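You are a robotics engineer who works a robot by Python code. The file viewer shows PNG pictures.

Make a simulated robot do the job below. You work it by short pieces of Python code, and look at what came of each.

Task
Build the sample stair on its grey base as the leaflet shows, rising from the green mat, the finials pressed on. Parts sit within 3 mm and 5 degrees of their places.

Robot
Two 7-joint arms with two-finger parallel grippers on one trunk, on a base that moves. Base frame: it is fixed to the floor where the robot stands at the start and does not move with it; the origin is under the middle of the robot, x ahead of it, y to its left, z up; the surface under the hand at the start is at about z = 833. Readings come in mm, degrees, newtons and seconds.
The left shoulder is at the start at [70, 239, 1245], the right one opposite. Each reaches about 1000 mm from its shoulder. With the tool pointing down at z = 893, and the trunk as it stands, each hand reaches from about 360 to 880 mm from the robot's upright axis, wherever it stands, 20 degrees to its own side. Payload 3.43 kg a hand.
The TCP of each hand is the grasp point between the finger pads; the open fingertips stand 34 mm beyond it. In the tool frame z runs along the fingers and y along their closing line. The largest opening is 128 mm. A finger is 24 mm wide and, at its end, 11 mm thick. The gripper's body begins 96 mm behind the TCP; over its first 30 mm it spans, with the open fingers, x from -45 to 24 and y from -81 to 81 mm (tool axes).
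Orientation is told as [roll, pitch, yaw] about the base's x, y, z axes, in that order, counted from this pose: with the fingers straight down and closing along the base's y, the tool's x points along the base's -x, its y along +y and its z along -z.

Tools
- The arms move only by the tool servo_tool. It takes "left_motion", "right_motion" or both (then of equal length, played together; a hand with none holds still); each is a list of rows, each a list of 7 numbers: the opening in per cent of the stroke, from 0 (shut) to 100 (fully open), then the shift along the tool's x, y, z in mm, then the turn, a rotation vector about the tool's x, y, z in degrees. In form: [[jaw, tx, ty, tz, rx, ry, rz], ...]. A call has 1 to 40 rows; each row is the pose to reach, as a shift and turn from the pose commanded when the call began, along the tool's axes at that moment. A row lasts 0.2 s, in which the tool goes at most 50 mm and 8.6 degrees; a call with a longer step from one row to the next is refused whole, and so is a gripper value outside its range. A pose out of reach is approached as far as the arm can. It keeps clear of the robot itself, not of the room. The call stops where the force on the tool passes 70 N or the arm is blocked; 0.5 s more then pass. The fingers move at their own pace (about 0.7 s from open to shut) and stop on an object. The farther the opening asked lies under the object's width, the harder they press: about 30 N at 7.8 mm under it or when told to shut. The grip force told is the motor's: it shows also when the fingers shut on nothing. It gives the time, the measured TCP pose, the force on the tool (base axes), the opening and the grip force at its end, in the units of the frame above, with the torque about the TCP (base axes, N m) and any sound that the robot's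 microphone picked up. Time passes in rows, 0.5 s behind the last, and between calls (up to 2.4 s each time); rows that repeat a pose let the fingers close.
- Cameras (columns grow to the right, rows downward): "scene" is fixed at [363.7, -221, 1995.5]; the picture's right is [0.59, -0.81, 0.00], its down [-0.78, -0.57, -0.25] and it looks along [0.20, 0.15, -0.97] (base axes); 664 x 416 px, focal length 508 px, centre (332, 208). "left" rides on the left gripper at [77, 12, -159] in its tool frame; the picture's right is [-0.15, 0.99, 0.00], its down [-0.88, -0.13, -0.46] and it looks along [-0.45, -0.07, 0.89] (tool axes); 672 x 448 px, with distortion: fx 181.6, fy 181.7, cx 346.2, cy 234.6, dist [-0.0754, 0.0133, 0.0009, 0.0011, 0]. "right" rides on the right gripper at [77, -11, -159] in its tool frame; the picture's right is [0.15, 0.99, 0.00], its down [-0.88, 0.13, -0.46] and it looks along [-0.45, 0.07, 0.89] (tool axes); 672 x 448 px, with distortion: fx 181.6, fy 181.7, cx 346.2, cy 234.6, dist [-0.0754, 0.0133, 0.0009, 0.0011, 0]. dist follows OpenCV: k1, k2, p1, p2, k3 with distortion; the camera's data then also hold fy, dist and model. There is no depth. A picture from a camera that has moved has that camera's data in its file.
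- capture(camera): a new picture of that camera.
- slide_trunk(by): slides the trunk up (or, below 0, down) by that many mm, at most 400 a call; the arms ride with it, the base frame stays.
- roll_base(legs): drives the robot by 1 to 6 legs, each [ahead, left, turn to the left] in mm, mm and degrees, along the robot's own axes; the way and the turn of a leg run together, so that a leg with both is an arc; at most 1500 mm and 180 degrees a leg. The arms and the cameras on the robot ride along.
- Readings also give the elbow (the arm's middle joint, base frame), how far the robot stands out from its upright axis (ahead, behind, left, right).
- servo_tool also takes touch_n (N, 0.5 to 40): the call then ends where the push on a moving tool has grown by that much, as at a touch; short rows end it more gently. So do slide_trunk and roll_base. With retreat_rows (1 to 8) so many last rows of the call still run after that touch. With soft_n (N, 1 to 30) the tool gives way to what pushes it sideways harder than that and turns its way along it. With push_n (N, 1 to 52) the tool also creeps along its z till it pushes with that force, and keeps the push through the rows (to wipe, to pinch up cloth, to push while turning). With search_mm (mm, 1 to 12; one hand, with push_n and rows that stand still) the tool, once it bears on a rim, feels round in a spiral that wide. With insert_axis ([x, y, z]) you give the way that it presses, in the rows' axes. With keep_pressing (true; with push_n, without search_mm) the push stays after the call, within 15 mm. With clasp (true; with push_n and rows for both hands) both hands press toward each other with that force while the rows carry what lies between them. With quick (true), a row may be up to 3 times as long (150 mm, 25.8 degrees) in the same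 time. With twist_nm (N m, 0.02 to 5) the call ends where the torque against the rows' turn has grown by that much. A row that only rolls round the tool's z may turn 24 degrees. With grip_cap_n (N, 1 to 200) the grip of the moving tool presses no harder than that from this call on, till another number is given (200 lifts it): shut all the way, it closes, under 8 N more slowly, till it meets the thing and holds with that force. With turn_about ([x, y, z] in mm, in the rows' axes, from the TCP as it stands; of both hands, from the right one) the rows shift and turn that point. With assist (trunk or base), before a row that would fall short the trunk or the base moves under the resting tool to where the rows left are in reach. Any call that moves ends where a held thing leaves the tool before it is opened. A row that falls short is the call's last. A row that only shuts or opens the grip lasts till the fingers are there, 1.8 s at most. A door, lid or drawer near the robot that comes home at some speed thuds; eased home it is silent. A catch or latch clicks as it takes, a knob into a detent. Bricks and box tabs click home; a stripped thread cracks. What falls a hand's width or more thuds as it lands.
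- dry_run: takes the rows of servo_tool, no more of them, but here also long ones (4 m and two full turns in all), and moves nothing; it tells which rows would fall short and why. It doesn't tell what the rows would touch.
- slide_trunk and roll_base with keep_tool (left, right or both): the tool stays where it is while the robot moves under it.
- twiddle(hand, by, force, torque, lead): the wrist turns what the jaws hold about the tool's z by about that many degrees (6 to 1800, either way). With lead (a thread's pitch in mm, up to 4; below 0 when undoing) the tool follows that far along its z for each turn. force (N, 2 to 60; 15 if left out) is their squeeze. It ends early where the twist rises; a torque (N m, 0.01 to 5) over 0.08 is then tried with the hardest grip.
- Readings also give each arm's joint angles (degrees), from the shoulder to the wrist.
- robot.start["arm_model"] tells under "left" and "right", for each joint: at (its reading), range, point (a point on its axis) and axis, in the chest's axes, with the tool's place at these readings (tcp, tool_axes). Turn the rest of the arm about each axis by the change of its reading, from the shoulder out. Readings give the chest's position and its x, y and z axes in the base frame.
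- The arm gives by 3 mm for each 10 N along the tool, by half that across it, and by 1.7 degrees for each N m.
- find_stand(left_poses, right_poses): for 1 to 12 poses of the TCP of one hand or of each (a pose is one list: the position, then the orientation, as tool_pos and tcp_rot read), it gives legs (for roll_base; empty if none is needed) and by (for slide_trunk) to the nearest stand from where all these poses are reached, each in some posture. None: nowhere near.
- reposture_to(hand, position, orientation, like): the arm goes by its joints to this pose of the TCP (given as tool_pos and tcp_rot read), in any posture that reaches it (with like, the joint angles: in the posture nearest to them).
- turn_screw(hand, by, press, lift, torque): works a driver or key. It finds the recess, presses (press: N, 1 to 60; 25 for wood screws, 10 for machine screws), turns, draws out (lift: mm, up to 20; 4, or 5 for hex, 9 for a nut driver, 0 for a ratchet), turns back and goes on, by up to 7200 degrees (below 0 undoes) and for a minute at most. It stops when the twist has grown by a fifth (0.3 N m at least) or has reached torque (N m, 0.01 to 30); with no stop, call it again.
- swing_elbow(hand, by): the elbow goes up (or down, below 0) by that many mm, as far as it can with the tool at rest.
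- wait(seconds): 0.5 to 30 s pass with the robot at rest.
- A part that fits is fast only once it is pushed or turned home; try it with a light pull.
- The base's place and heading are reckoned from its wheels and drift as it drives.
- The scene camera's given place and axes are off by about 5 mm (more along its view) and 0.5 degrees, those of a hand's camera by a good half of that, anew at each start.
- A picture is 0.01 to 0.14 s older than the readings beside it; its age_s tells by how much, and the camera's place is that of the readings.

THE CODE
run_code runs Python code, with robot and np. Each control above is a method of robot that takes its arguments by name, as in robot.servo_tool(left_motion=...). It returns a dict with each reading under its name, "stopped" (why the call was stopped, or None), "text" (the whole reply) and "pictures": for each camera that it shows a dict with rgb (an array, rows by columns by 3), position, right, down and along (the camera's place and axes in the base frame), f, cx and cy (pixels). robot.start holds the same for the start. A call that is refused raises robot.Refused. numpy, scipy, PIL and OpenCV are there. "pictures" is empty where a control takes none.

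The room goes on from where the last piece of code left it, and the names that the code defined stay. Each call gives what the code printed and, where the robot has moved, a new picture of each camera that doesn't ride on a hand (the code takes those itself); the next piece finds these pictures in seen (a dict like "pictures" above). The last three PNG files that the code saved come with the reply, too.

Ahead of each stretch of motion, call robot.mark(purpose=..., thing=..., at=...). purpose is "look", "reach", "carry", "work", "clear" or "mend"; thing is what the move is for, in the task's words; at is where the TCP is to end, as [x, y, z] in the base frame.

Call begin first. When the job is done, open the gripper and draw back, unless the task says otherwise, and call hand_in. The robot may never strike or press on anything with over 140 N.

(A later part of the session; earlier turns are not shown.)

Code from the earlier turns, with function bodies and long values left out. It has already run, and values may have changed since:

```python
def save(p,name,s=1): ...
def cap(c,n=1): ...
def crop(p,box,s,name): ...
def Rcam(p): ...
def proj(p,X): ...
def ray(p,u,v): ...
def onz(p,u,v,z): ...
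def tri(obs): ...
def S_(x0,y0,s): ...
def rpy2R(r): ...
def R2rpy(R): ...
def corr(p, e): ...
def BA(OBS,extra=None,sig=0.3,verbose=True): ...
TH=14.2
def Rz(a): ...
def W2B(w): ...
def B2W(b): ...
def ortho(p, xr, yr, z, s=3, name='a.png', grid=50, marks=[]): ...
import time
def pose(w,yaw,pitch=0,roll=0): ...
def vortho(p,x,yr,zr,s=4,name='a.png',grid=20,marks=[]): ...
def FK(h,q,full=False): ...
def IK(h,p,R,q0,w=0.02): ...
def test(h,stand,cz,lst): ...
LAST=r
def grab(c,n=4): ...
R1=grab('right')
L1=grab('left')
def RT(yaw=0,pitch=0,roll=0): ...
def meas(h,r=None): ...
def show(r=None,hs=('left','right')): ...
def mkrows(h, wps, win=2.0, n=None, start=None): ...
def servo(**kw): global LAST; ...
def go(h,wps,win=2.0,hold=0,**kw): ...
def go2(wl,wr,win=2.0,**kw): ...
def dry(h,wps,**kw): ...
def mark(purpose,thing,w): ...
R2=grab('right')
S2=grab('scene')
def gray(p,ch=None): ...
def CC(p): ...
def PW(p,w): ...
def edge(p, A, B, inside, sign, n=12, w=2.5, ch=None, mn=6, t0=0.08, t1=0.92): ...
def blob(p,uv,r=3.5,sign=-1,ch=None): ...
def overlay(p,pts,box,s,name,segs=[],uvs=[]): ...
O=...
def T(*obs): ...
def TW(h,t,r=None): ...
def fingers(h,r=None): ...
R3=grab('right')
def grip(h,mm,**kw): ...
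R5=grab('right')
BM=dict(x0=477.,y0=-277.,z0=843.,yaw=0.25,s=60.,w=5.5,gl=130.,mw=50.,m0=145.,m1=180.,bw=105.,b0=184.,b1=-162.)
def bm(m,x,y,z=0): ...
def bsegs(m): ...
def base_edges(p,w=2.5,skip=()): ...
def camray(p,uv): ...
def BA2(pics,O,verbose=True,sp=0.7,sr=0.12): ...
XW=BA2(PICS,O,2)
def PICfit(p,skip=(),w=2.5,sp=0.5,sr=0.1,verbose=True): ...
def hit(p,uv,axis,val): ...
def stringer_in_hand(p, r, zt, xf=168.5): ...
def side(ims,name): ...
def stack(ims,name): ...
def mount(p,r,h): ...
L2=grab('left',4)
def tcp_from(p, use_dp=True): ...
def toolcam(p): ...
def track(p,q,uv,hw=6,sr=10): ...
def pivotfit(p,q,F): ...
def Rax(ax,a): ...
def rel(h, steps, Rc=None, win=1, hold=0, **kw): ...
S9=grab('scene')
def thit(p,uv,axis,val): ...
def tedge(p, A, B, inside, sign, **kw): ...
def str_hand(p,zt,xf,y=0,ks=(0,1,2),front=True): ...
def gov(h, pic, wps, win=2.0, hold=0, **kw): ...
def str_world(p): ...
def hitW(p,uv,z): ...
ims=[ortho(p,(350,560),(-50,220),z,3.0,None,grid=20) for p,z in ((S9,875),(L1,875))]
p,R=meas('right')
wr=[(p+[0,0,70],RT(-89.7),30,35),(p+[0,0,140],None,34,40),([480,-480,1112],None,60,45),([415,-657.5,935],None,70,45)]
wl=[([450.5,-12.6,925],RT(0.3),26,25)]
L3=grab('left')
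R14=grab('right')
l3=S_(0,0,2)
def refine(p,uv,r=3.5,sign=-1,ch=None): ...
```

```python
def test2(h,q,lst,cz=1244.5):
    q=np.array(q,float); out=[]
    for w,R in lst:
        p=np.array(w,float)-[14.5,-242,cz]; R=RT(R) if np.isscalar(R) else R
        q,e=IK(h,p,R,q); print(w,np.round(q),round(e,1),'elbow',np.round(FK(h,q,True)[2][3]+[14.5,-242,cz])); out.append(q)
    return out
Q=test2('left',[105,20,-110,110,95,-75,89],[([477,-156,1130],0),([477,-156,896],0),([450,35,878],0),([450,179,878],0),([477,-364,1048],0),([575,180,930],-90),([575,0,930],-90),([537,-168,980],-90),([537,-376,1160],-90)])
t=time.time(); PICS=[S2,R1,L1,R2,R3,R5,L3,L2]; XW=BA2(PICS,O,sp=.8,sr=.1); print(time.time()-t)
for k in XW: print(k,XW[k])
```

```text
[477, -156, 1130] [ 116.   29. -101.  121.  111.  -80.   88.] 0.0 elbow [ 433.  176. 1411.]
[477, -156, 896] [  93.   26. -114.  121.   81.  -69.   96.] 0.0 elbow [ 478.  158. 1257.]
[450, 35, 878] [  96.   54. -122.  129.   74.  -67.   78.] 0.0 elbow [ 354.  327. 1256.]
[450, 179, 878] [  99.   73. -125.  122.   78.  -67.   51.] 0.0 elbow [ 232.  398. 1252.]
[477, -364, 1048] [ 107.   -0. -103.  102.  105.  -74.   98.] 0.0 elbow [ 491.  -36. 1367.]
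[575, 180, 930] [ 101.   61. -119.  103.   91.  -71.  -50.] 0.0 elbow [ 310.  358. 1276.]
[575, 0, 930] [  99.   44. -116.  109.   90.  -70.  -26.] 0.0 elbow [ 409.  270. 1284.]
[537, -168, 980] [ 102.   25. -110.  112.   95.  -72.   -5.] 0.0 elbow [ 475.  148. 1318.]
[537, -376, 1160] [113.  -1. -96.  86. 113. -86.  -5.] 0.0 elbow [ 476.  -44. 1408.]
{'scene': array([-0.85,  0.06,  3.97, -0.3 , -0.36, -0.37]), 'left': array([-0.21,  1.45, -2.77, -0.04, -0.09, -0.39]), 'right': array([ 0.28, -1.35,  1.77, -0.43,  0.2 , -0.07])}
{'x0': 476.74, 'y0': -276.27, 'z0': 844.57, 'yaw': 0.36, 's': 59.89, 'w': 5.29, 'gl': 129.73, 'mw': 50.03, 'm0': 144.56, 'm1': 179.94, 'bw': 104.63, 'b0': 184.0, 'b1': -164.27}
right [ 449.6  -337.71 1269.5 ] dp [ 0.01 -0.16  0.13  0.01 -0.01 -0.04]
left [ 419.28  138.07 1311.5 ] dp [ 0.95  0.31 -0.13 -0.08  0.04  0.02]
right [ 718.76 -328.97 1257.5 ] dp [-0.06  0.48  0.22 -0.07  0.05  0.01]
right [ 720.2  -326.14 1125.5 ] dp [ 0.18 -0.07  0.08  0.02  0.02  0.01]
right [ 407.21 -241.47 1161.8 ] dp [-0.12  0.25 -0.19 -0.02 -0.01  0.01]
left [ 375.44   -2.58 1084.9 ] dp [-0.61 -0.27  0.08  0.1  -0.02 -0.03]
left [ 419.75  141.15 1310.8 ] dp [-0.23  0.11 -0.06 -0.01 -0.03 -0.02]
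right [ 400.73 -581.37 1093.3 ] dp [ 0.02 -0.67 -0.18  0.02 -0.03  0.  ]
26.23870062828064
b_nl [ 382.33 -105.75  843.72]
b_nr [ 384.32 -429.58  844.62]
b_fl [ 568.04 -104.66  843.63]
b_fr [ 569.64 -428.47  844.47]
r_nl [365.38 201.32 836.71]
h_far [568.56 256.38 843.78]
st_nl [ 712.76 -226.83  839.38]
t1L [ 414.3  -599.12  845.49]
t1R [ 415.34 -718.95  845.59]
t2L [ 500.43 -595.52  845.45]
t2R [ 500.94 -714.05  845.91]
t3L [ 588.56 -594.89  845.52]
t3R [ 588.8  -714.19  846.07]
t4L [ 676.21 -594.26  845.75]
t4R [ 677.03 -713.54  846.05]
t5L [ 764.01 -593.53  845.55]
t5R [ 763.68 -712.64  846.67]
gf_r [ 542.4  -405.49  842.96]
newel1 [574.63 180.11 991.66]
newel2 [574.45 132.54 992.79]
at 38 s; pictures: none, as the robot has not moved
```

```python
def riser_hand(p,zt,x0=0,y0=0,w=3,xs=(68,20,-10,-60),verbose=True):
    res={}
    pts=[]
    for a,b in ((xs[0],xs[1]),(xs[2],xs[3])):
        uv=tedge(p,(x0+a,y0-3,zt),(x0+b,y0-3,zt),(0,1,0),1,n=6,w=w,mn=15); pts+=[thit(p,u,2,zt) for u in uv]
    pts=np.array(pts); c=np.polyfit(pts[:,0],pts[:,1],1); e=pts[:,1]-np.polyval(c,pts[:,0]); ok=np.abs(e)<max(.3,2*np.median(np.abs(e))); c=np.polyfit(pts[ok,0],pts[ok,1],1)
    y0=c[1]+3; ends=[]
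    for s in (1,-1):
        yy=np.polyval(c,x0+75*s)+3
        uv=tedge(p,(x0+75*s,yy-3,zt),(x0+75*s,yy+3,zt),(-s,0,0),1,n=2,w=w,mn=15,t0=.4,t1=.6); ends.append(np.mean([thit(p,u,2,zt)[0] for u in uv]) if len(uv) else np.nan)
    if verbose: print('edge y0 %.2f slope %.2f deg n %d rms %.2f; ends'%(c[1],np.degrees(c[0]),ok.sum(),e[ok].std()),np.array(ends),'len %.1f mid %.2f'%(ends[0]-ends[1],(ends[0]+ends[1])/2))
    return c,ends
pt,Rt=tcp_from(L3); print(pt,R2rpy(Rt))
c,ends=riser_hand(L3,pt[2]-864.5,w=4)
for xx in ends: print(pt+Rt@[xx,np.polyval(c,xx)+3.2,pt[2]-864.5])
def tov(p,segs,box,s,name,pts=[]):
    q=dict(toolcam(p)); q['cam']='none'; q.pop('dp',None)
    return overlay(q,[B2W(x) for x in pts],box,s,name,segs=[(B2W(a),B2W(b)) for a,b in segs])
def fsegs(w):
    out=[]
    for s in (-1,1):
        c=[(12,s*w/2,34),(-12,s*w/2,34),(-12,s*w/2,-60),(12,s*w/2,-60),(12,s*(w/2+11),34)]; out+=[(c[0],c[1]),(c[1],c[2]),(c[0],c[3]),(c[0],c[4])]
    return out
zt=pt[2]-864.5
tov(L3,fsegs(25.6)+[((ends[0],np.polyval(c,ends[0])+d,zt),(ends[1],np.polyval(c,ends[1])+d,zt)) for d in (0,6.3)],(290,130,410,290),7,'a.png')
```

```text
[452.27 -13.53 925.38] [0.13 0.07 0.57]
edge y0 -2.47 slope 0.23 deg n 12 rms 0.11; ends [ 76.91 -73.32] len 150.2 mid 1.80
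[375.28 -13.12 864.59]
[525.51 -12.24 864.41]
at 38 s; pictures: a.png
```

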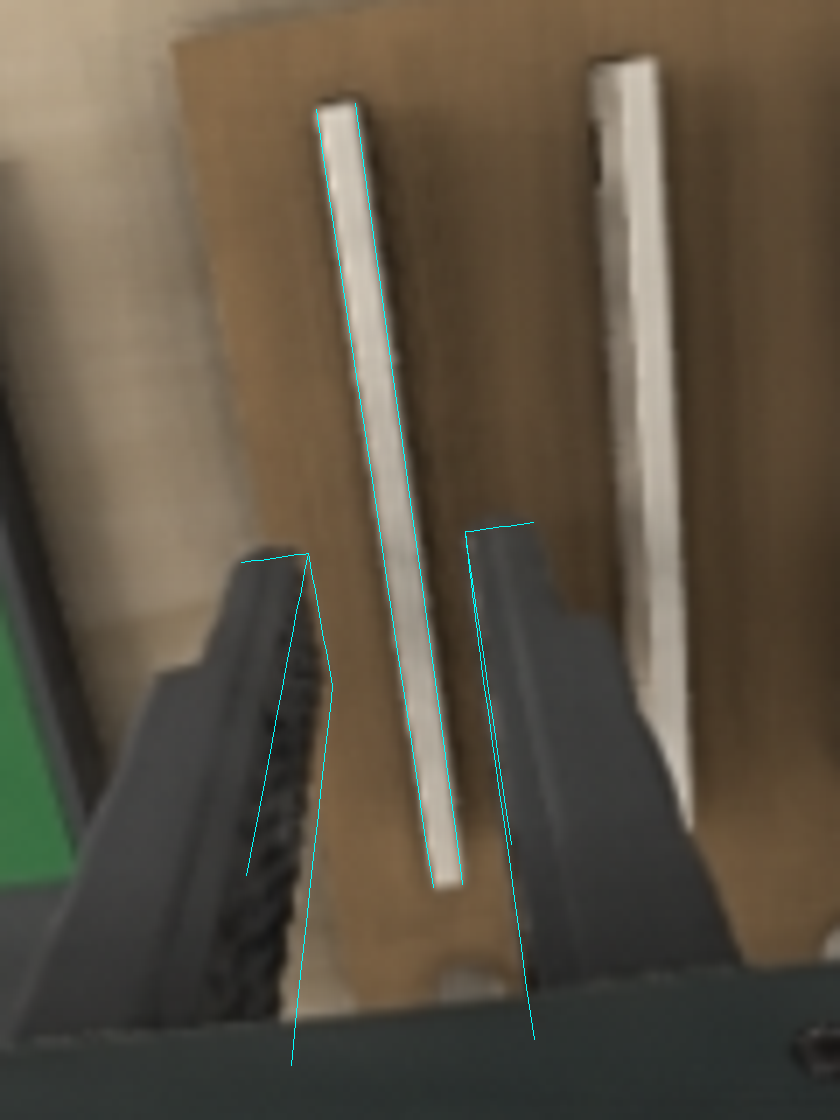

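```python
mark('reach','first riser',[450.4,-12.6,878.5])
gov('left',L3,[([450.4,-12.6,878.5],RT(0.33),20,22)])
L4=grab('left'); pt,Rt=tcp_from(L4); print(pt,R2rpy(Rt)); riser_hand(L4,pt[2]-864.5,w=4)
```

```text
left W [448.42 -10.52 880.5 ] [-0.  -0.2  0.1] F [-0.14  0.66  0.2 ] T [0.01 0.03 0.  ] w 19.9 g 0.0 q [-67. 146.  32. 131.  74. -45.  94.]
stopped: None | t 39.5 | chest z 1245.3
  > left joints allow a turn about the tool's z of: [0.0, 0.0]
[448.88 -11.5  880.47] [-0.03 -0.2   0.16]
edge y0 -4.39 slope -0.24 deg n 12 rms 0.05; ends [74.94   nan] len nan mid nan
at 40 s; pictures: scene
```

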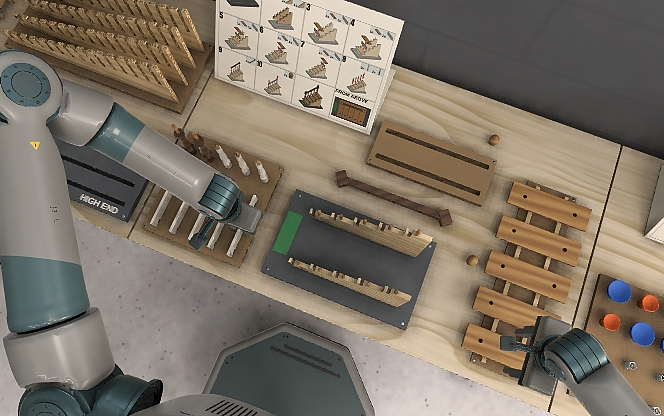

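```python
grip('left',0)
L5=grab('left'); riser_hand(L5,16,w=3)
mark('carry','first riser',[477,-156,896])
p,R=meas('left')
go('left',[(p+[0,0,22],None,0,14),([460,-20,1000],None,0,42),([470,-30,1140],None,0,45)])
L6=grab('left'); riser_hand(L6,16,w=3); save(L6,'a.png',2)
```

```text
left W [449.54 -10.6  881.6 ] [ 0.  -0.2  0.2] F [ 0.02 -0.73  1.8 ] T [-0.06  0.01  0.05] w 4.9 g 30.0 q [-67. 146.  32. 131.  74. -44.  94.]
stopped: None | t 40.3 | chest z 1245.4
  > left joints allow a turn about the tool's z of: [0.0, 0.0]
edge y0 -3.95 slope 0.50 deg n 8 rms 0.21; ends [75.22   nan] len nan mid nan
left W [ 468.75  -32.48 1135.6 ] [-0.  -0.3  0.1] F [-0.27  0.58 -0.8 ] T [0.01 0.02 0.01] w 4.9 g 30.2 q [-42. 140.  51. 127. 117. -67.  69.]
stopped: None | t 42.8 | chest z 1245.3
  > left joints allow a turn about the tool's z of: [250.0, -110.0]
edge y0 -3.92 slope 0.58 deg n 7 rms 0.35; ends [75.17   nan] len nan mid nan
at 43 s; pictures: scene, a.png
```

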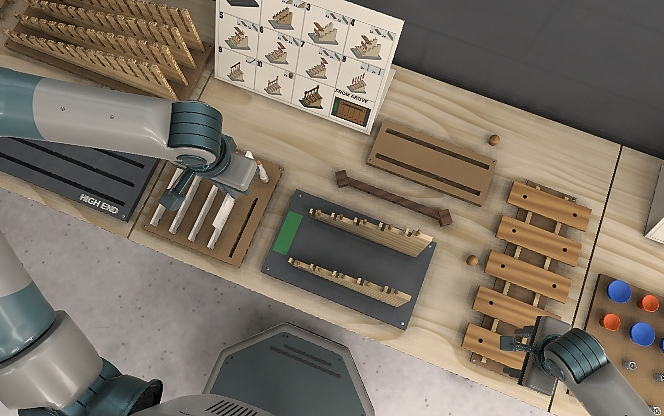

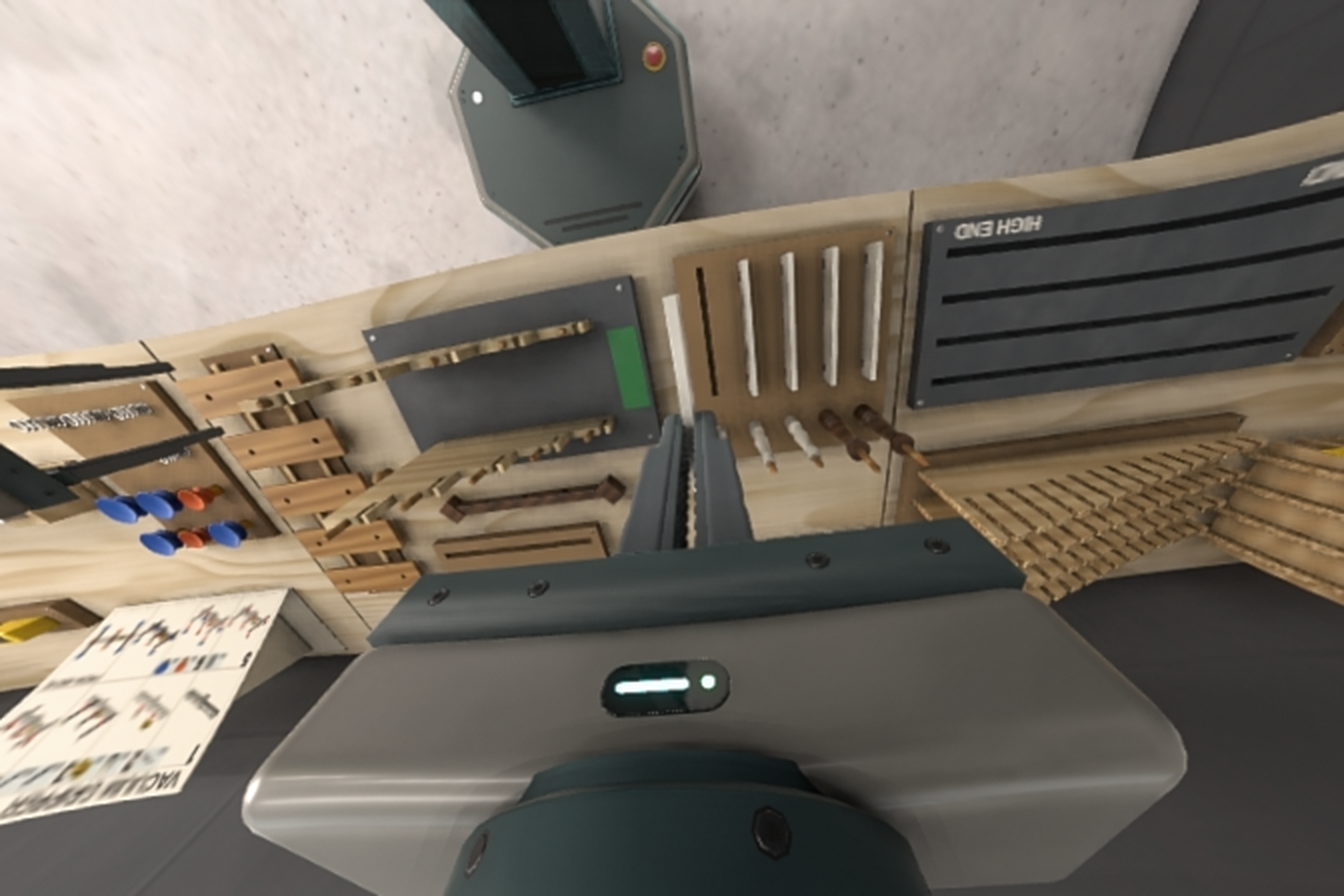

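```python
q0=np.array(LAST['left_joint angles'])
def simj(h,q0,q1,n=11):
    for t in np.linspace(0,1,n):
        q=q0+(np.array(q1)-q0)*t; P_,R_,pts,_=FK(h,q,True); o=np.array([14.5,-242,1244.5])
        print(round(t,2),np.round(P_+o),np.round(R2rpy(R_)),'elbow',np.round(pts[3]+o),'wrist',np.round(pts[5]+o))
simj('left',q0,Q[0])
```

```text
0.0 [ 466.  -34. 1138.] [-0. -1. -0.] elbow [ 324.  252. 1489.] wrist [ 464.  -34. 1374.]
0.1 [ 472.   70. 1172.] [-3. -5. 17.] elbow [ 228.  317. 1489.] wrist [ 449.   75. 1407.]
0.2 [ 456.  145. 1178.] [-10.  -5.  32.] elbow [ 147.  370. 1447.] wrist [ 418.  170. 1410.]
0.3 [ 441.  178. 1158.] [-19.   0.  40.] elbow [ 100.  406. 1375.] wrist [ 393.  236. 1381.]
0.4 [ 442.  168. 1126.] [-26.   8.  42.] elbow [  97.  423. 1292.] wrist [ 392.  264. 1336.]
0.5 [ 457.  119. 1102.] [-33.  14.  38.] elbow [ 136.  421. 1220.] wrist [ 417.  249. 1295.]
0.6 [ 475.   45. 1095.] [-36.  17.  29.] elbow [ 208.  401. 1180.] wrist [ 458.  194. 1277.]
0.7 [ 483.  -36. 1103.] [-35.  17.  18.] elbow [ 294.  363. 1182.] wrist [ 494.  111. 1287.]
0.8 [ 480. -105. 1114.] [-29.  13.   9.] elbow [ 372.  311. 1228.] wrist [ 509.   15. 1315.]
0.9 [ 473. -148. 1121.] [-16.   8.   3.] elbow [ 423.  248. 1310.] wrist [ 500.  -79. 1345.]
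1.0 [ 477. -156. 1130.] [ 0. -0.  0.] elbow [ 433.  176. 1411.] wrist [ 477. -156. 1366.]
at 43 s; pictures: none, as the robot has not moved
```

```python
try:
    r=robot.reposture_to(hand='left',position=[float(x) for x in W2B([477,-150,1130])],orientation=[0,0,TH+0.35],like=[float(x) for x in Q[0]])
    LAST=r; show(r,('left',))
    L7=grab('left'); riser_hand(L7,16,w=3); save(L7,'a.png',2)
except robot.Refused as e: print('refused',e)
```

```text
refused it found no way there; nothing moved
at 43 s; pictures: scene
```

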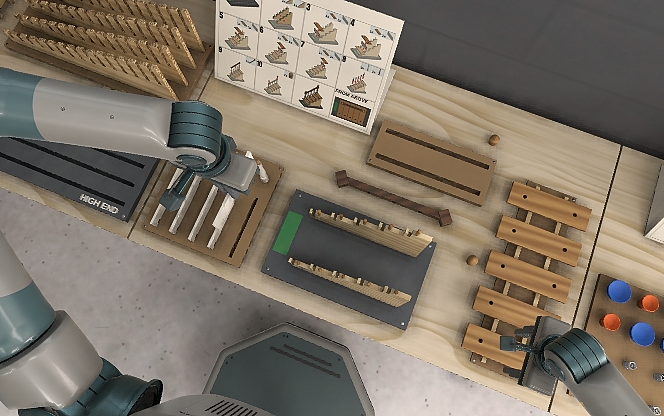

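```python
o=np.array([14.5,-242,1244.5])
def pathq(h,q0,q1):
    Ps=[];tl=[]
    for t in np.linspace(0,1,15):
        P_,R_=FK(h,q0+(q1-q0)*t); Ps.append(P_+o); tl.append(np.degrees(np.arccos(-R_[2,2])))
    Ps=np.array(Ps); a,b=Ps[0],Ps[-1]; u=np.clip((Ps-a)@(b-a)/((b-a)@(b-a)),0,1)
    return np.linalg.norm(Ps-a-u[:,None]*(b-a),axis=1).max(), min(a[2],b[2])-Ps[:,2].min(), Ps[:,2].min(), max(tl)
for y in (-150,-80,0,80):
  for z in (1100,1150):
    for g in ([95,30,-80,120,120,-90,85],[116,29,-101,121,111,-80,88],[130,30,-125,120,100,-60,85]):
        q,e=IK('left',np.array([477,y,z])-o,RT(0.35),np.array(g,float)); print(y,z,np.round(q),round(e,1),np.round(pathq('left',q0,q)))
```

```text
code45:6: RuntimeWarning: invalid value encountered in arccos
  P_,R_=FK(h,q0+(q1-q0)*t); Ps.append(P_+o); tl.append(np.degrees(np.arccos(-R_[2,2])))
-150 1100 [ 99.  31. -86. 123. 102. -93.  93.] 0.0 [ 227.   38. 1062.   32.]
-150 1100 [ 114.   30. -103.  123.  107.  -78.   89.] 0.0 [ 214.   22. 1078.   39.]
-150 1100 [ 127.   25. -120.  123.  114.  -63.   83.] 0.0 [ 203.    8. 1092.   47.]
-150 1150 [104.  30. -83. 120. 107. -96.  92.] 0.0 [ 225.   44. 1095.   34.]
-150 1150 [ 118.   30. -100.  120.  113.  -82.   87.] 0.0 [ 214.   32. 1107.   40.]
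-150 1150 [ 131.   26. -117.  120.  120.  -68.   80.] 0.0 [ 205.   20. 1119.   47.]
-80 1100 [ 98.  41. -84. 126. 102. -95.  86.] 0.0 [ 234.   35. 1065.   27.]
-80 1100 [ 114.   40. -105.  126.  106.  -81.   83.] 0.0 [ 225.   26. 1074.   33.]
-80 1100 [ 129.   34. -124.  126.  112.  -65.   77.] 0.0 [ 211.   17. 1083.   42.]
-80 1150 [103.  40. -82. 123. 108. -98.  86.] 0.0 [ 232.   41. 1098.   29.]
-80 1150 [ 118.   40. -101.  123.  112.  -84.   81.] 0.0 [ 224.   33. 1105.   35.]
-80 1150 [ 133.   35. -120.  123.  118.  -71.   74.] 0.0 [ 212.   28. 1111.   42.]
0 1100 [ 97.  52. -83. 127. 101. -97.  76.] 0.0 [ 221.   30. 1070.   21.]
0 1100 [ 115.   51. -106.  127.  105.  -84.   73.] 0.0 [ 217.   30. 1070.   27.]
0 1100 [ 132.   46. -129.  127.  110.  -69.   68.] 0.0 [ 202.   29. 1071.   36.]
0 1150 [ 101.   51.  -80.  125.  107. -101.   76.] 0.0 [ 217.   36. 1103.   22.]
0 1150 [ 119.   51. -102.  125.  111.  -89.   72.] 0.0 [ 211.   35. 1103.   28.]
0 1150 [ 136.   46. -125.  125.  116.  -75.   66.] 0.0 [ 200.   37. 1102.   36.]
80 1100 [ 96.  63. -82. 126. 101. -99.  64.] 0.0 [ 174.   25. 1075.   15.]
80 1100 [ 116.   62. -107.  126.  104.  -88.   62.] 0.0 [ 170.   31. 1069.   21.]
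80 1100 [ 135.   57. -132.  126.  108.  -75.   58.] 0.0 [ 159.   38. 1062.   29.]
80 1150 [ 100.   62.  -79.  123.  106. -104.   64.] 0.0 [ 166.   28. 1110.   17.]
80 1150 [ 120.   61. -103.  123.  109.  -93.   61.] 0.0 [ 164.   36. 1103.   22.]
80 1150 [ 139.   57. -129.  123.  114.  -81.   56.] 0.0 [ 153.   44. 1094.   30.]
at 43 s; pictures: none, as the robot has not moved
```

```python
q,e=IK('left',np.array([477,65,1125])-o,RT(0.35),np.array([120,58,-108,125,107,-88,64.])); print(q,pathq('left',q0,q))
try:
    r=robot.reposture_to(hand='left',position=[float(x) for x in W2B([477,65,1125])],orientation=[0,0,TH+0.35],like=[float(x) for x in q])
    LAST=r; show(r,('left',))
    L7=grab('left'); riser_hand(L7,16,w=3); save(L7,'a.png',2)
except robot.Refused as e: print('refused',e)
```

```text
[ 120.24   59.62 -108.08  124.99  107.19  -88.47   63.08] (np.float64(172.10659702186584), np.float64(39.6260017038976), np.float64(1085.3739662986513), np.float64(23.67398397426953))
refused it found no way there; nothing moved
at 43 s; pictures: scene
```

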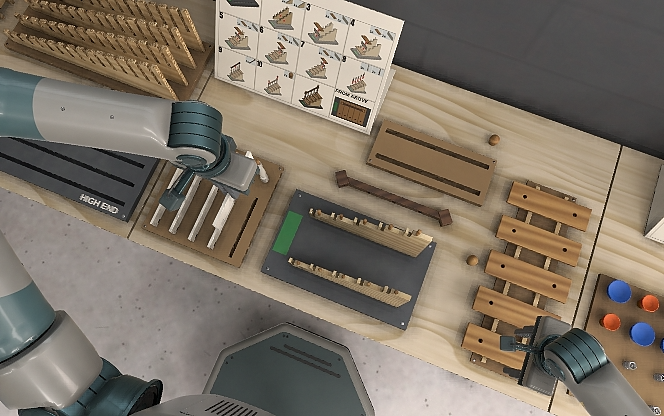

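```python
done=False
for y,z in ((65,1110),(100,1110),(140,1110),(180,1110)):
    for g in ([120,58,-108,125,107,-88,64.],[100,60,-80,125,103,-100,64.],[80,60,-55,125,100,-105,64.],[140,55,-135,125,110,-75,58.]):
        q,e=IK('left',np.array([477,y,z])-o,RT(0.35),np.array(g)); pq=pathq('left',q0,q)
        if pq[2]<1060: continue
        try:
            r=robot.reposture_to(hand='left',position=[float(x) for x in W2B([477,y,z])],orientation=[0,0,TH+0.35],like=[float(x) for x in q])
            LAST=r; print(y,z,q); show(r,('left',)); done=True; break
        except robot.Refused as e: print(y,z,np.round(q),np.round(pq),'refused',e)
    if done: break
if done: L7=grab('left'); riser_hand(L7,16,w=3); save(L7,'a.png',2)
```

```text
65 1110 [ 119.   60. -109.  126.  105.  -87.   63.] [ 174.   34. 1076.   23.] refused it found no way there; nothing moved
65 1110 [  98.   61.  -82.  126.  102. -100.   67.] [ 180.   29. 1081.   17.] refused it found no way there; nothing moved
65 1110 [  80.   58.  -59.  126.   99. -111.   69.] [ 179.   27. 1083.   13.] refused it found no way there; nothing moved
65 1110 [ 138.   53. -134.  126.  111.  -73.   59.] [ 161.   41. 1069.   32.] refused it found no way there; nothing moved
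100 1110 [ 119.   64. -109.  124.  105.  -89.   58.] [ 158.   34. 1076.   21.] refused it found no way there; nothing moved
100 1110 [  97.   65.  -82.  124.  101. -100.   61.] [ 161.   26. 1084.   15.] refused it found no way there; nothing moved
100 1110 [  79.   62.  -58.  124.   99. -111.   63.] [ 160.   21. 1089.   11.] refused it found no way there; nothing moved
100 1110 [ 139.   58. -136.  124.  109.  -76.   54.] [ 145.   45. 1065.   29.] refused it found no way there; nothing moved
140 1110 [ 120.   69. -110.  122.  104.  -92.   52.] [ 143.   34. 1076.   18.] refused it found no way there; nothing moved
140 1110 [  97.   70.  -82.  122.  101. -101.   54.] [ 143.   22. 1088.   12.] refused it found no way there; nothing moved
140 1110 [  78.   67.  -57.  122.   98. -111.   56.] [ 140.   16. 1094.    9.] refused it found no way there; nothing moved
140 1110 [ 141.   63. -138.  122.  108.  -79.   49.] [ 130.   47. 1063.   27.] refused it found no way there; nothing moved
180 1110 [ 120.56   72.9  -109.98  119.48  102.35  -93.99   45.81]
left W [ 476.52  180.42 1110.7 ] [ 0.  -0.1  0.3] F [-0.75  0.29 -0.2 ] T [-0.01  0.    0.02] w 4.9 g 30.4 q [  80.   72.  -61.  120.   98. -109.   49.]
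stopped: None | t 51.4 | chest z 1246.9
edge y0 -3.97 slope 0.58 deg n 7 rms 0.33; ends [75.2  nan] len nan mid nan
at 51 s; pictures: scene, a.png
```

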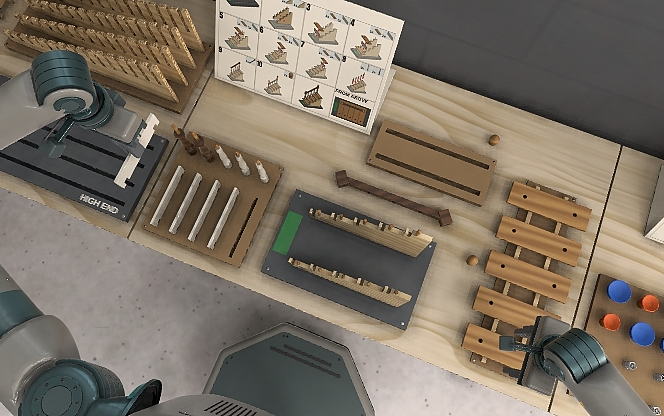

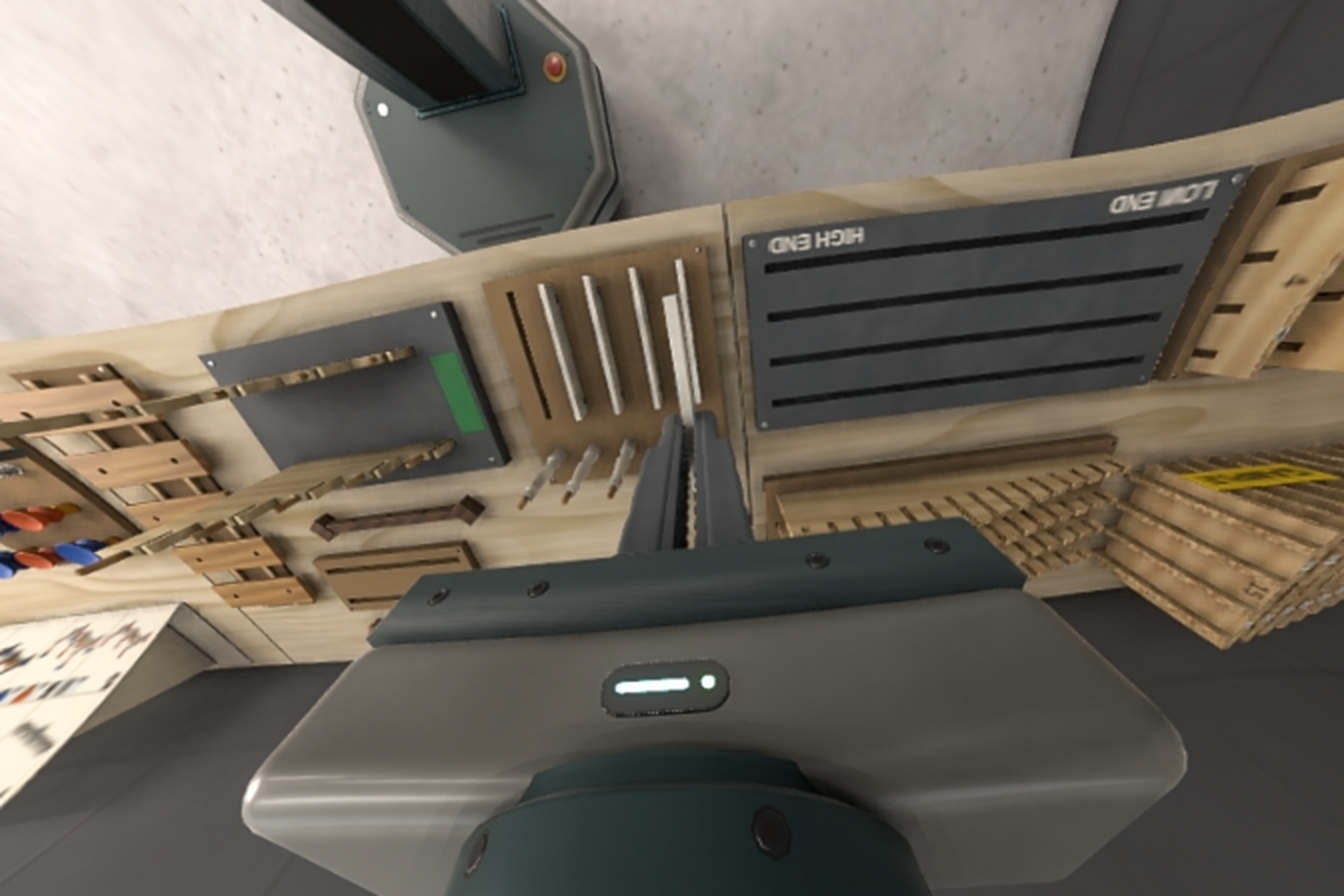

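```python
print(B2W(LAST['left_elbow']))
YB=BM['yaw']
def step_top(k): return 38.+38*k-0.1      # above the base's top, k=0..4
def slot(k): return bm(BM,0,129.6-9.7-52*k,step_top(k))
wp=[([477,-60,990],None,0,45),(slot(0)+[0,0.6,61],RT(YB),0,30)]
dry('left',wp+[(slot(0)+[0,0,16],None,0,30)])
test2('left',LAST['left_joint angles'],[([477,80,1060],0),([477,-60,990],0),([477,-156,943],0),([477,-156,898],0)]);
```

```text
[ 236.01  398.27 1235.6 ]
14 every row is in reach
[477, 80, 1060] [  77.   62.  -65.  127.   94. -105.   64.] 0.0 elbow [ 307.  359. 1208.]
[477, -60, 990] [  72.   42.  -71.  128.   84. -103.   83.] 0.0 elbow [ 405.  262. 1154.]
[477, -156, 943] [  69.   29.  -76.  123.   76. -102.   91.] 0.0 elbow [ 448.  175. 1115.]
[477, -156, 898] [ 65.  29. -79. 121.  71. -99.  89.] 0.0 elbow [ 438.  177. 1090.]
at 51 s; pictures: scene
```

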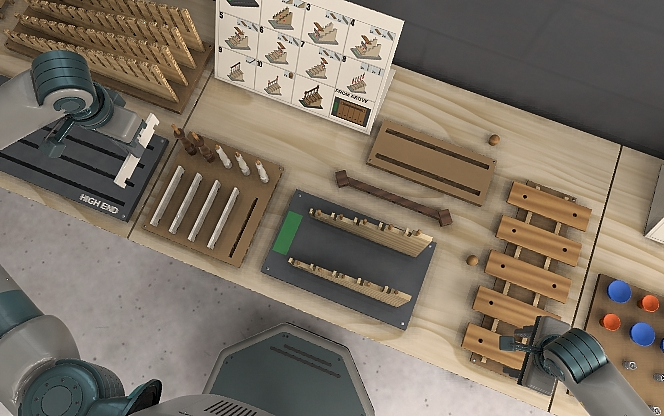

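```python
mark('carry','first riser',slot(0)+[0,0,16])
go('left',[([464,-50,1000],None,0,45),(slot(0)+[0,0.6,61],RT(YB),0,30)])
L8=grab('left'); S8=grab('scene'); riser_hand(L8,16,w=3); print(B2W(LAST['left_elbow']))
NOG=('gna','gnb','gn0','gn1','gfa','gfb','gf0','gf1')
PICfit(L8,skip=NOG+('bf','b1'),sp=.8,sr=.1)
def stair_segs(ks=range(5)):
    out=[]
    for sx in (-1,1):
        for k in ks:
            z=step_top(k); y=129.6-52*k; xa,xb=sx*60-5,sx*60+5
            for yy in (y,y-6.4,y-13): out.append((bm(BM,xa,yy,z),bm(BM,xb,yy,z)))
            for xx in (xa,xb): out+=[(bm(BM,xx,y,z),bm(BM,xx,y-6.4,z)),(bm(BM,xx,y-13,z),bm(BM,xx,y-52,z))]
            out.append((bm(BM,sx*60,y-22,z),bm(BM,sx*60,y-22,z+(26 if sx>0 else 8))))
    return out
overlay(L8,[],(200,110,460,300),5.5,'a.png',segs=stair_segs(range(3))+[s[:2] for k,s in bsegs(BM).items() if k[0]!='g'],uvs=np.vstack(list(L8['edges'].values())))
crop(L8,(200,110,460,300),5.5,'b.png'); print(tcp_from(L8)[0],R2rpy(tcp_from(L8)[1]),slot(0))
```

```text
left W [ 476.52 -157.92  942.1 ] [ 0.1 -0.2  0.5] F [ 0.56 -0.24  0.6 ] T [0.01 0.02 0.02] w 4.9 g 30.2 q [  72.   29.  -80.  124.   77. -100.   92.]
stopped: None | t 54.3 | chest z 1246.1
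  > left joints allow a turn about the tool's z of: [260.0, -80.0]
edge y0 -3.90 slope 0.55 deg n 8 rms 0.25; ends [75.32   nan] len nan mid nan
[ 450.6   175.01 1130.4 ]
dp [-0.82  0.9  -0.22 -0.03 -0.03  0.01] n 29 med 0.04582620252729665
[ 477.13 -158.28  942.11] [0.05 0.06 0.4 ] [ 475.99 -156.38  882.47]
at 54 s; pictures: scene, a.png, b.png
```

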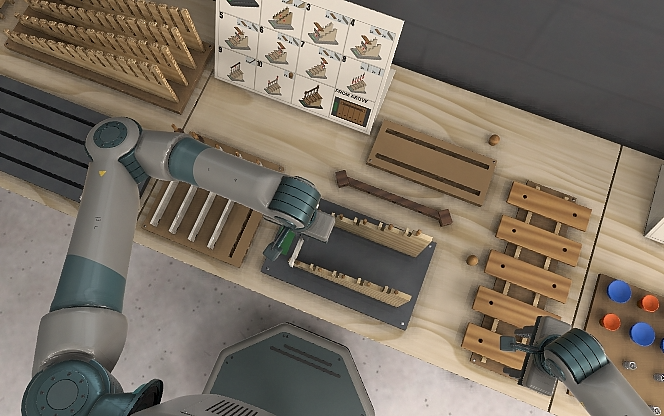

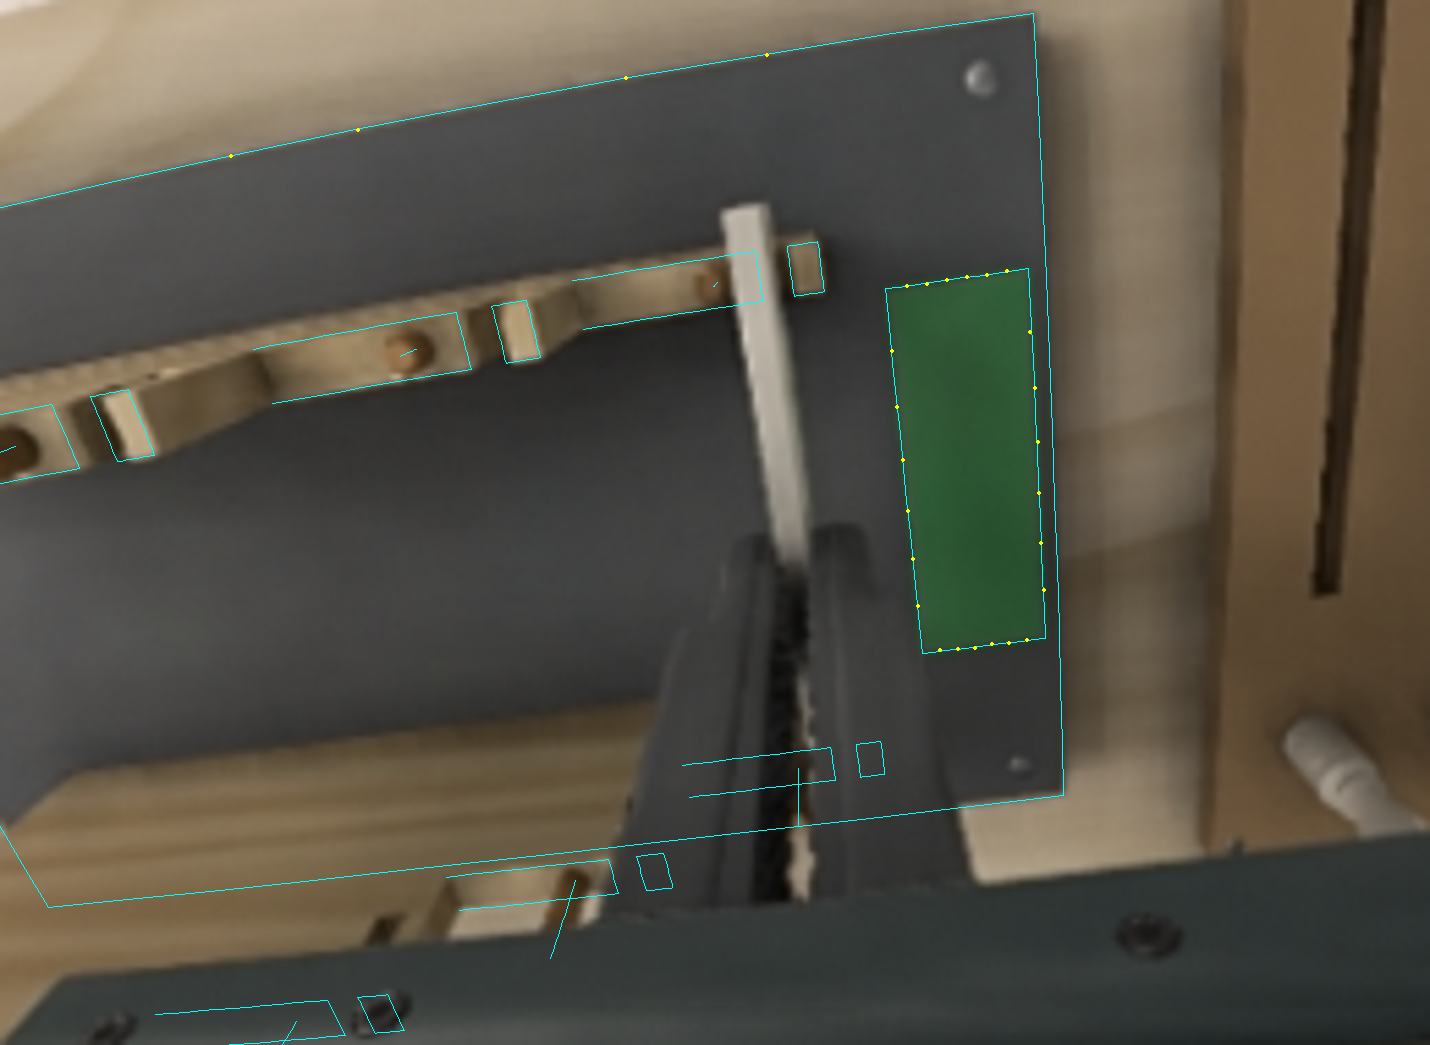

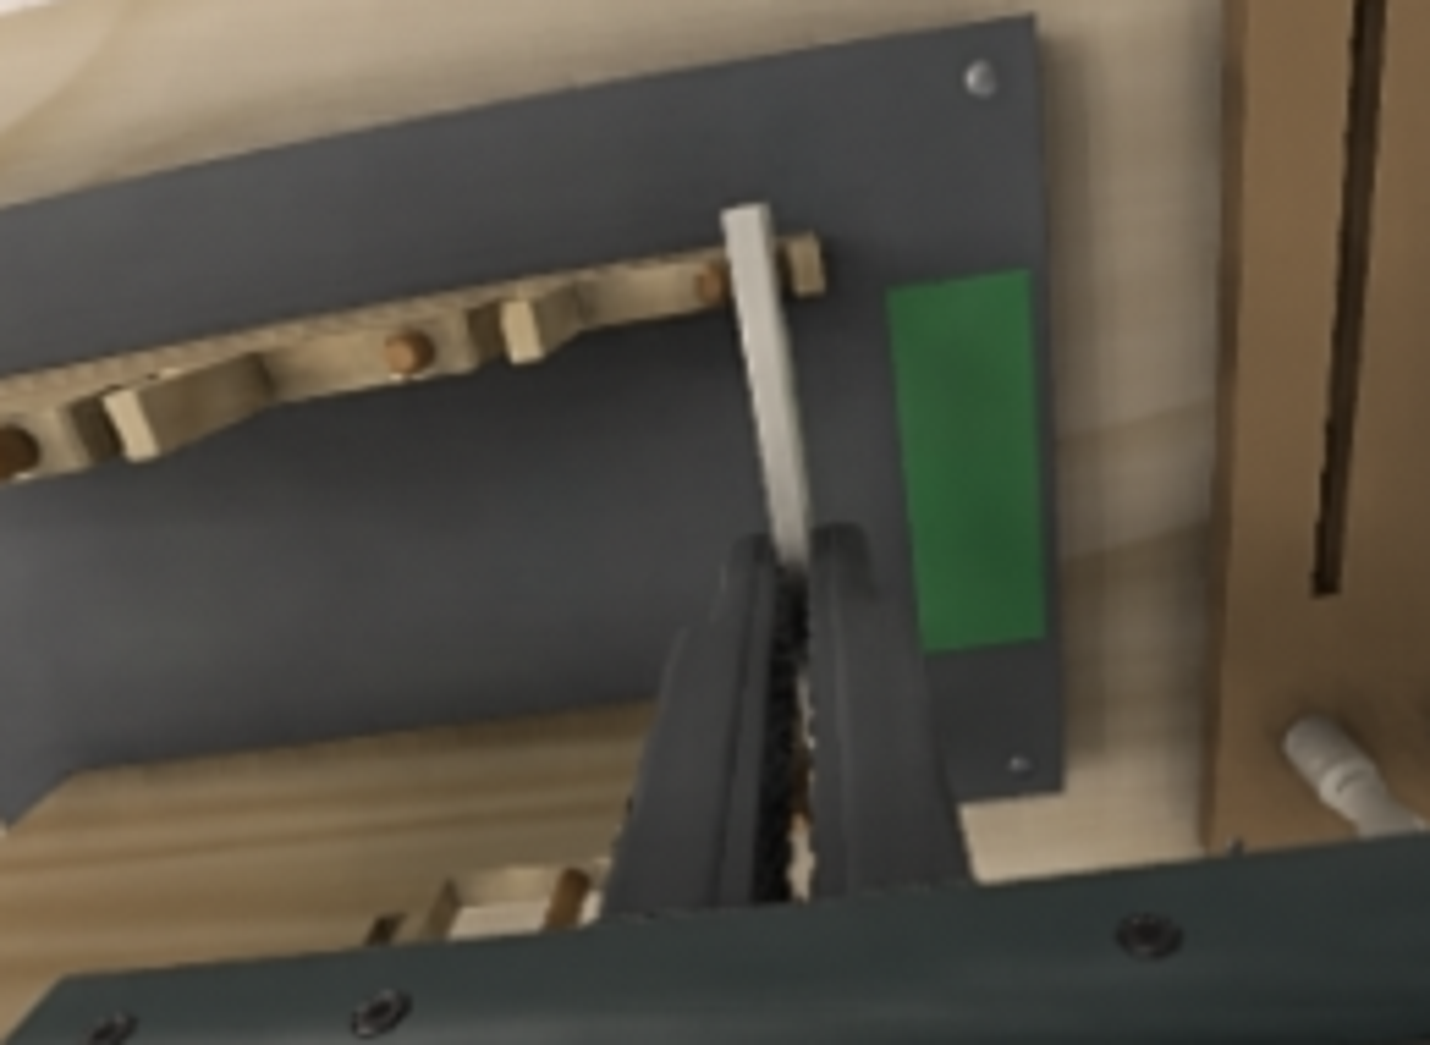

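```python
rel('left',[((-0.95,2.2,-2),None,0,2),((-0.95,2.2,-22),None,0,3.3),((-0.95,2.2,-38),None,0,5),((-0.95,2.2,-49),None,0,3)],Rc=tcp_from(L8)[1],touch_n=7)
L9=grab('left'); S9b=grab('scene'); riser_hand(L9,16,w=3,xs=(68,45,40,20)); PICfit(L9,skip=NOG+('bf','b1'),sp=.8,sr=.1); print(tcp_from(L9)[0],R2rpy(tcp_from(L9)[1]),slot(0))
crop(L9,(200,110,460,300),5,'b.png')
```

```text
left W [ 476.36 -153.65  922.2 ] [ 0.  -0.2  0.4] F [-0.39 -0.31 -0.8 ] T [-0.04 -0.02 -0.02] w 4.9 g 30.7 q [ 71.  30. -82. 123.  75. -98.  91.]
stopped: stopped in row 10 (left hand): the force on the tool changed by as much as was asked; the commanded pose now lies on the row's line, as far along as the tool got | t 56.8 | chest z 1246.6
  > left joints allow a turn about the tool's z of: [260.0, -80.0]
  > stopped in row 10 (left hand): the force on the tool changed by as much as was asked; the commanded pose now lies on the row's line, as far along as the tool got
edge y0 -3.48 slope 0.06 deg n 12 rms 0.07; ends [75.26   nan] len nan mid nan
dp [ 2.18  0.87  0.05 -0.03  0.04 -0.02] n 28 med 0.08545642019649397
[ 476.11 -154.07  923.36] [ 0.08 -0.16  0.33] [ 475.99 -156.38  882.47]
at 57 s; pictures: scene, b.png
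```

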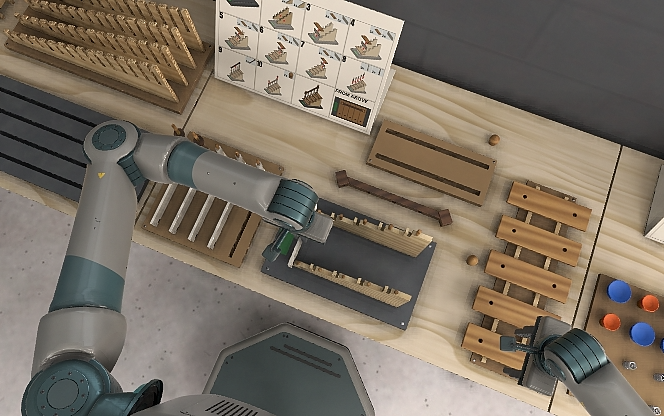

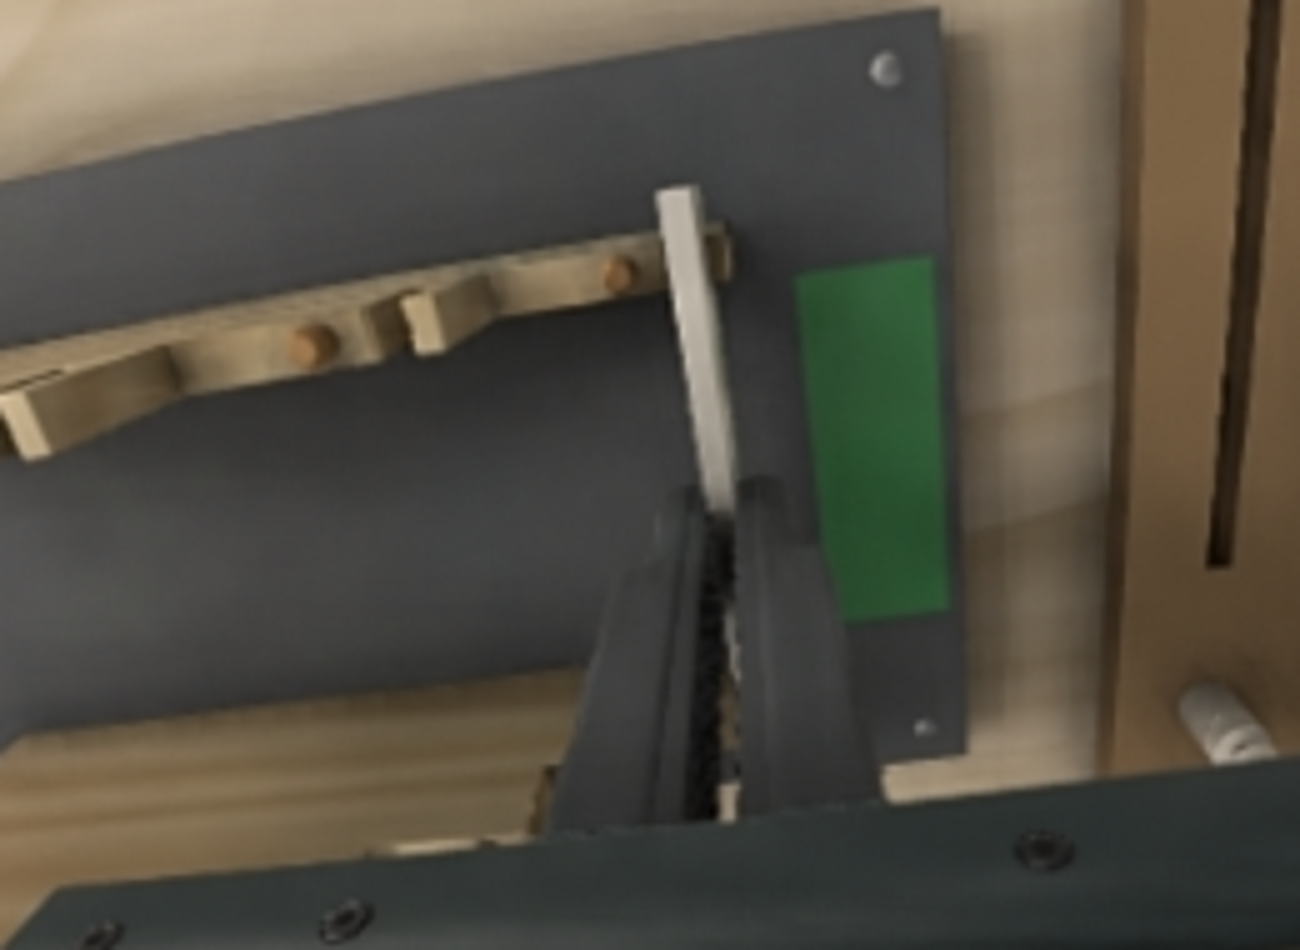

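```python
rel('left',[((0,-2.0,0),None,0,1.2),((0,-2.0,-6),None,0,2),((0,-2.0,-20),None,0,5),((0,-2.0,-31),None,0,3)],Rc=tcp_from(L9)[1],touch_n=8)
L9=grab('left'); riser_hand(L9,16,w=3,xs=(68,45,40,20)); PICfit(L9,skip=NOG+('bf','b1'),sp=.8,sr=.1); print(tcp_from(L9)[0],R2rpy(tcp_from(L9)[1]),slot(0))
crop(L9,(200,110,460,300),5,'b.png')
```

```text
left W [ 475.29 -155.85  896.5 ] [ 0.1 -0.2  0.5] F [-0.12 -0.9  -0.9 ] T [0.03 0.01 0.03] w 4.9 g 30.3 q [ 68.  30. -83. 122.  72. -96.  90.]
stopped: stopped in row 13 (left hand): the force on the tool changed by as much as was asked; the commanded pose now lies on the row's line, as far along as the tool got | t 60.3 | chest z 1245.7
  > left joints allow a turn about the tool's z of: [270.0, -90.0]
  > stopped in row 13 (left hand): the force on the tool changed by as much as was asked; the commanded pose now lies on the row's line, as far along as the tool got
edge y0 -3.58 slope 0.24 deg n 12 rms 0.08; ends [75.24   nan] len nan mid nan
dp [ 0.01  0.06  0.23  0.   -0.    0.  ] n 24 med 0.07122083194328364
[ 476.77 -155.99  898.03] [-0.   -0.08  0.49] [ 475.99 -156.38  882.47]
at 60 s; pictures: scene, b.png
```

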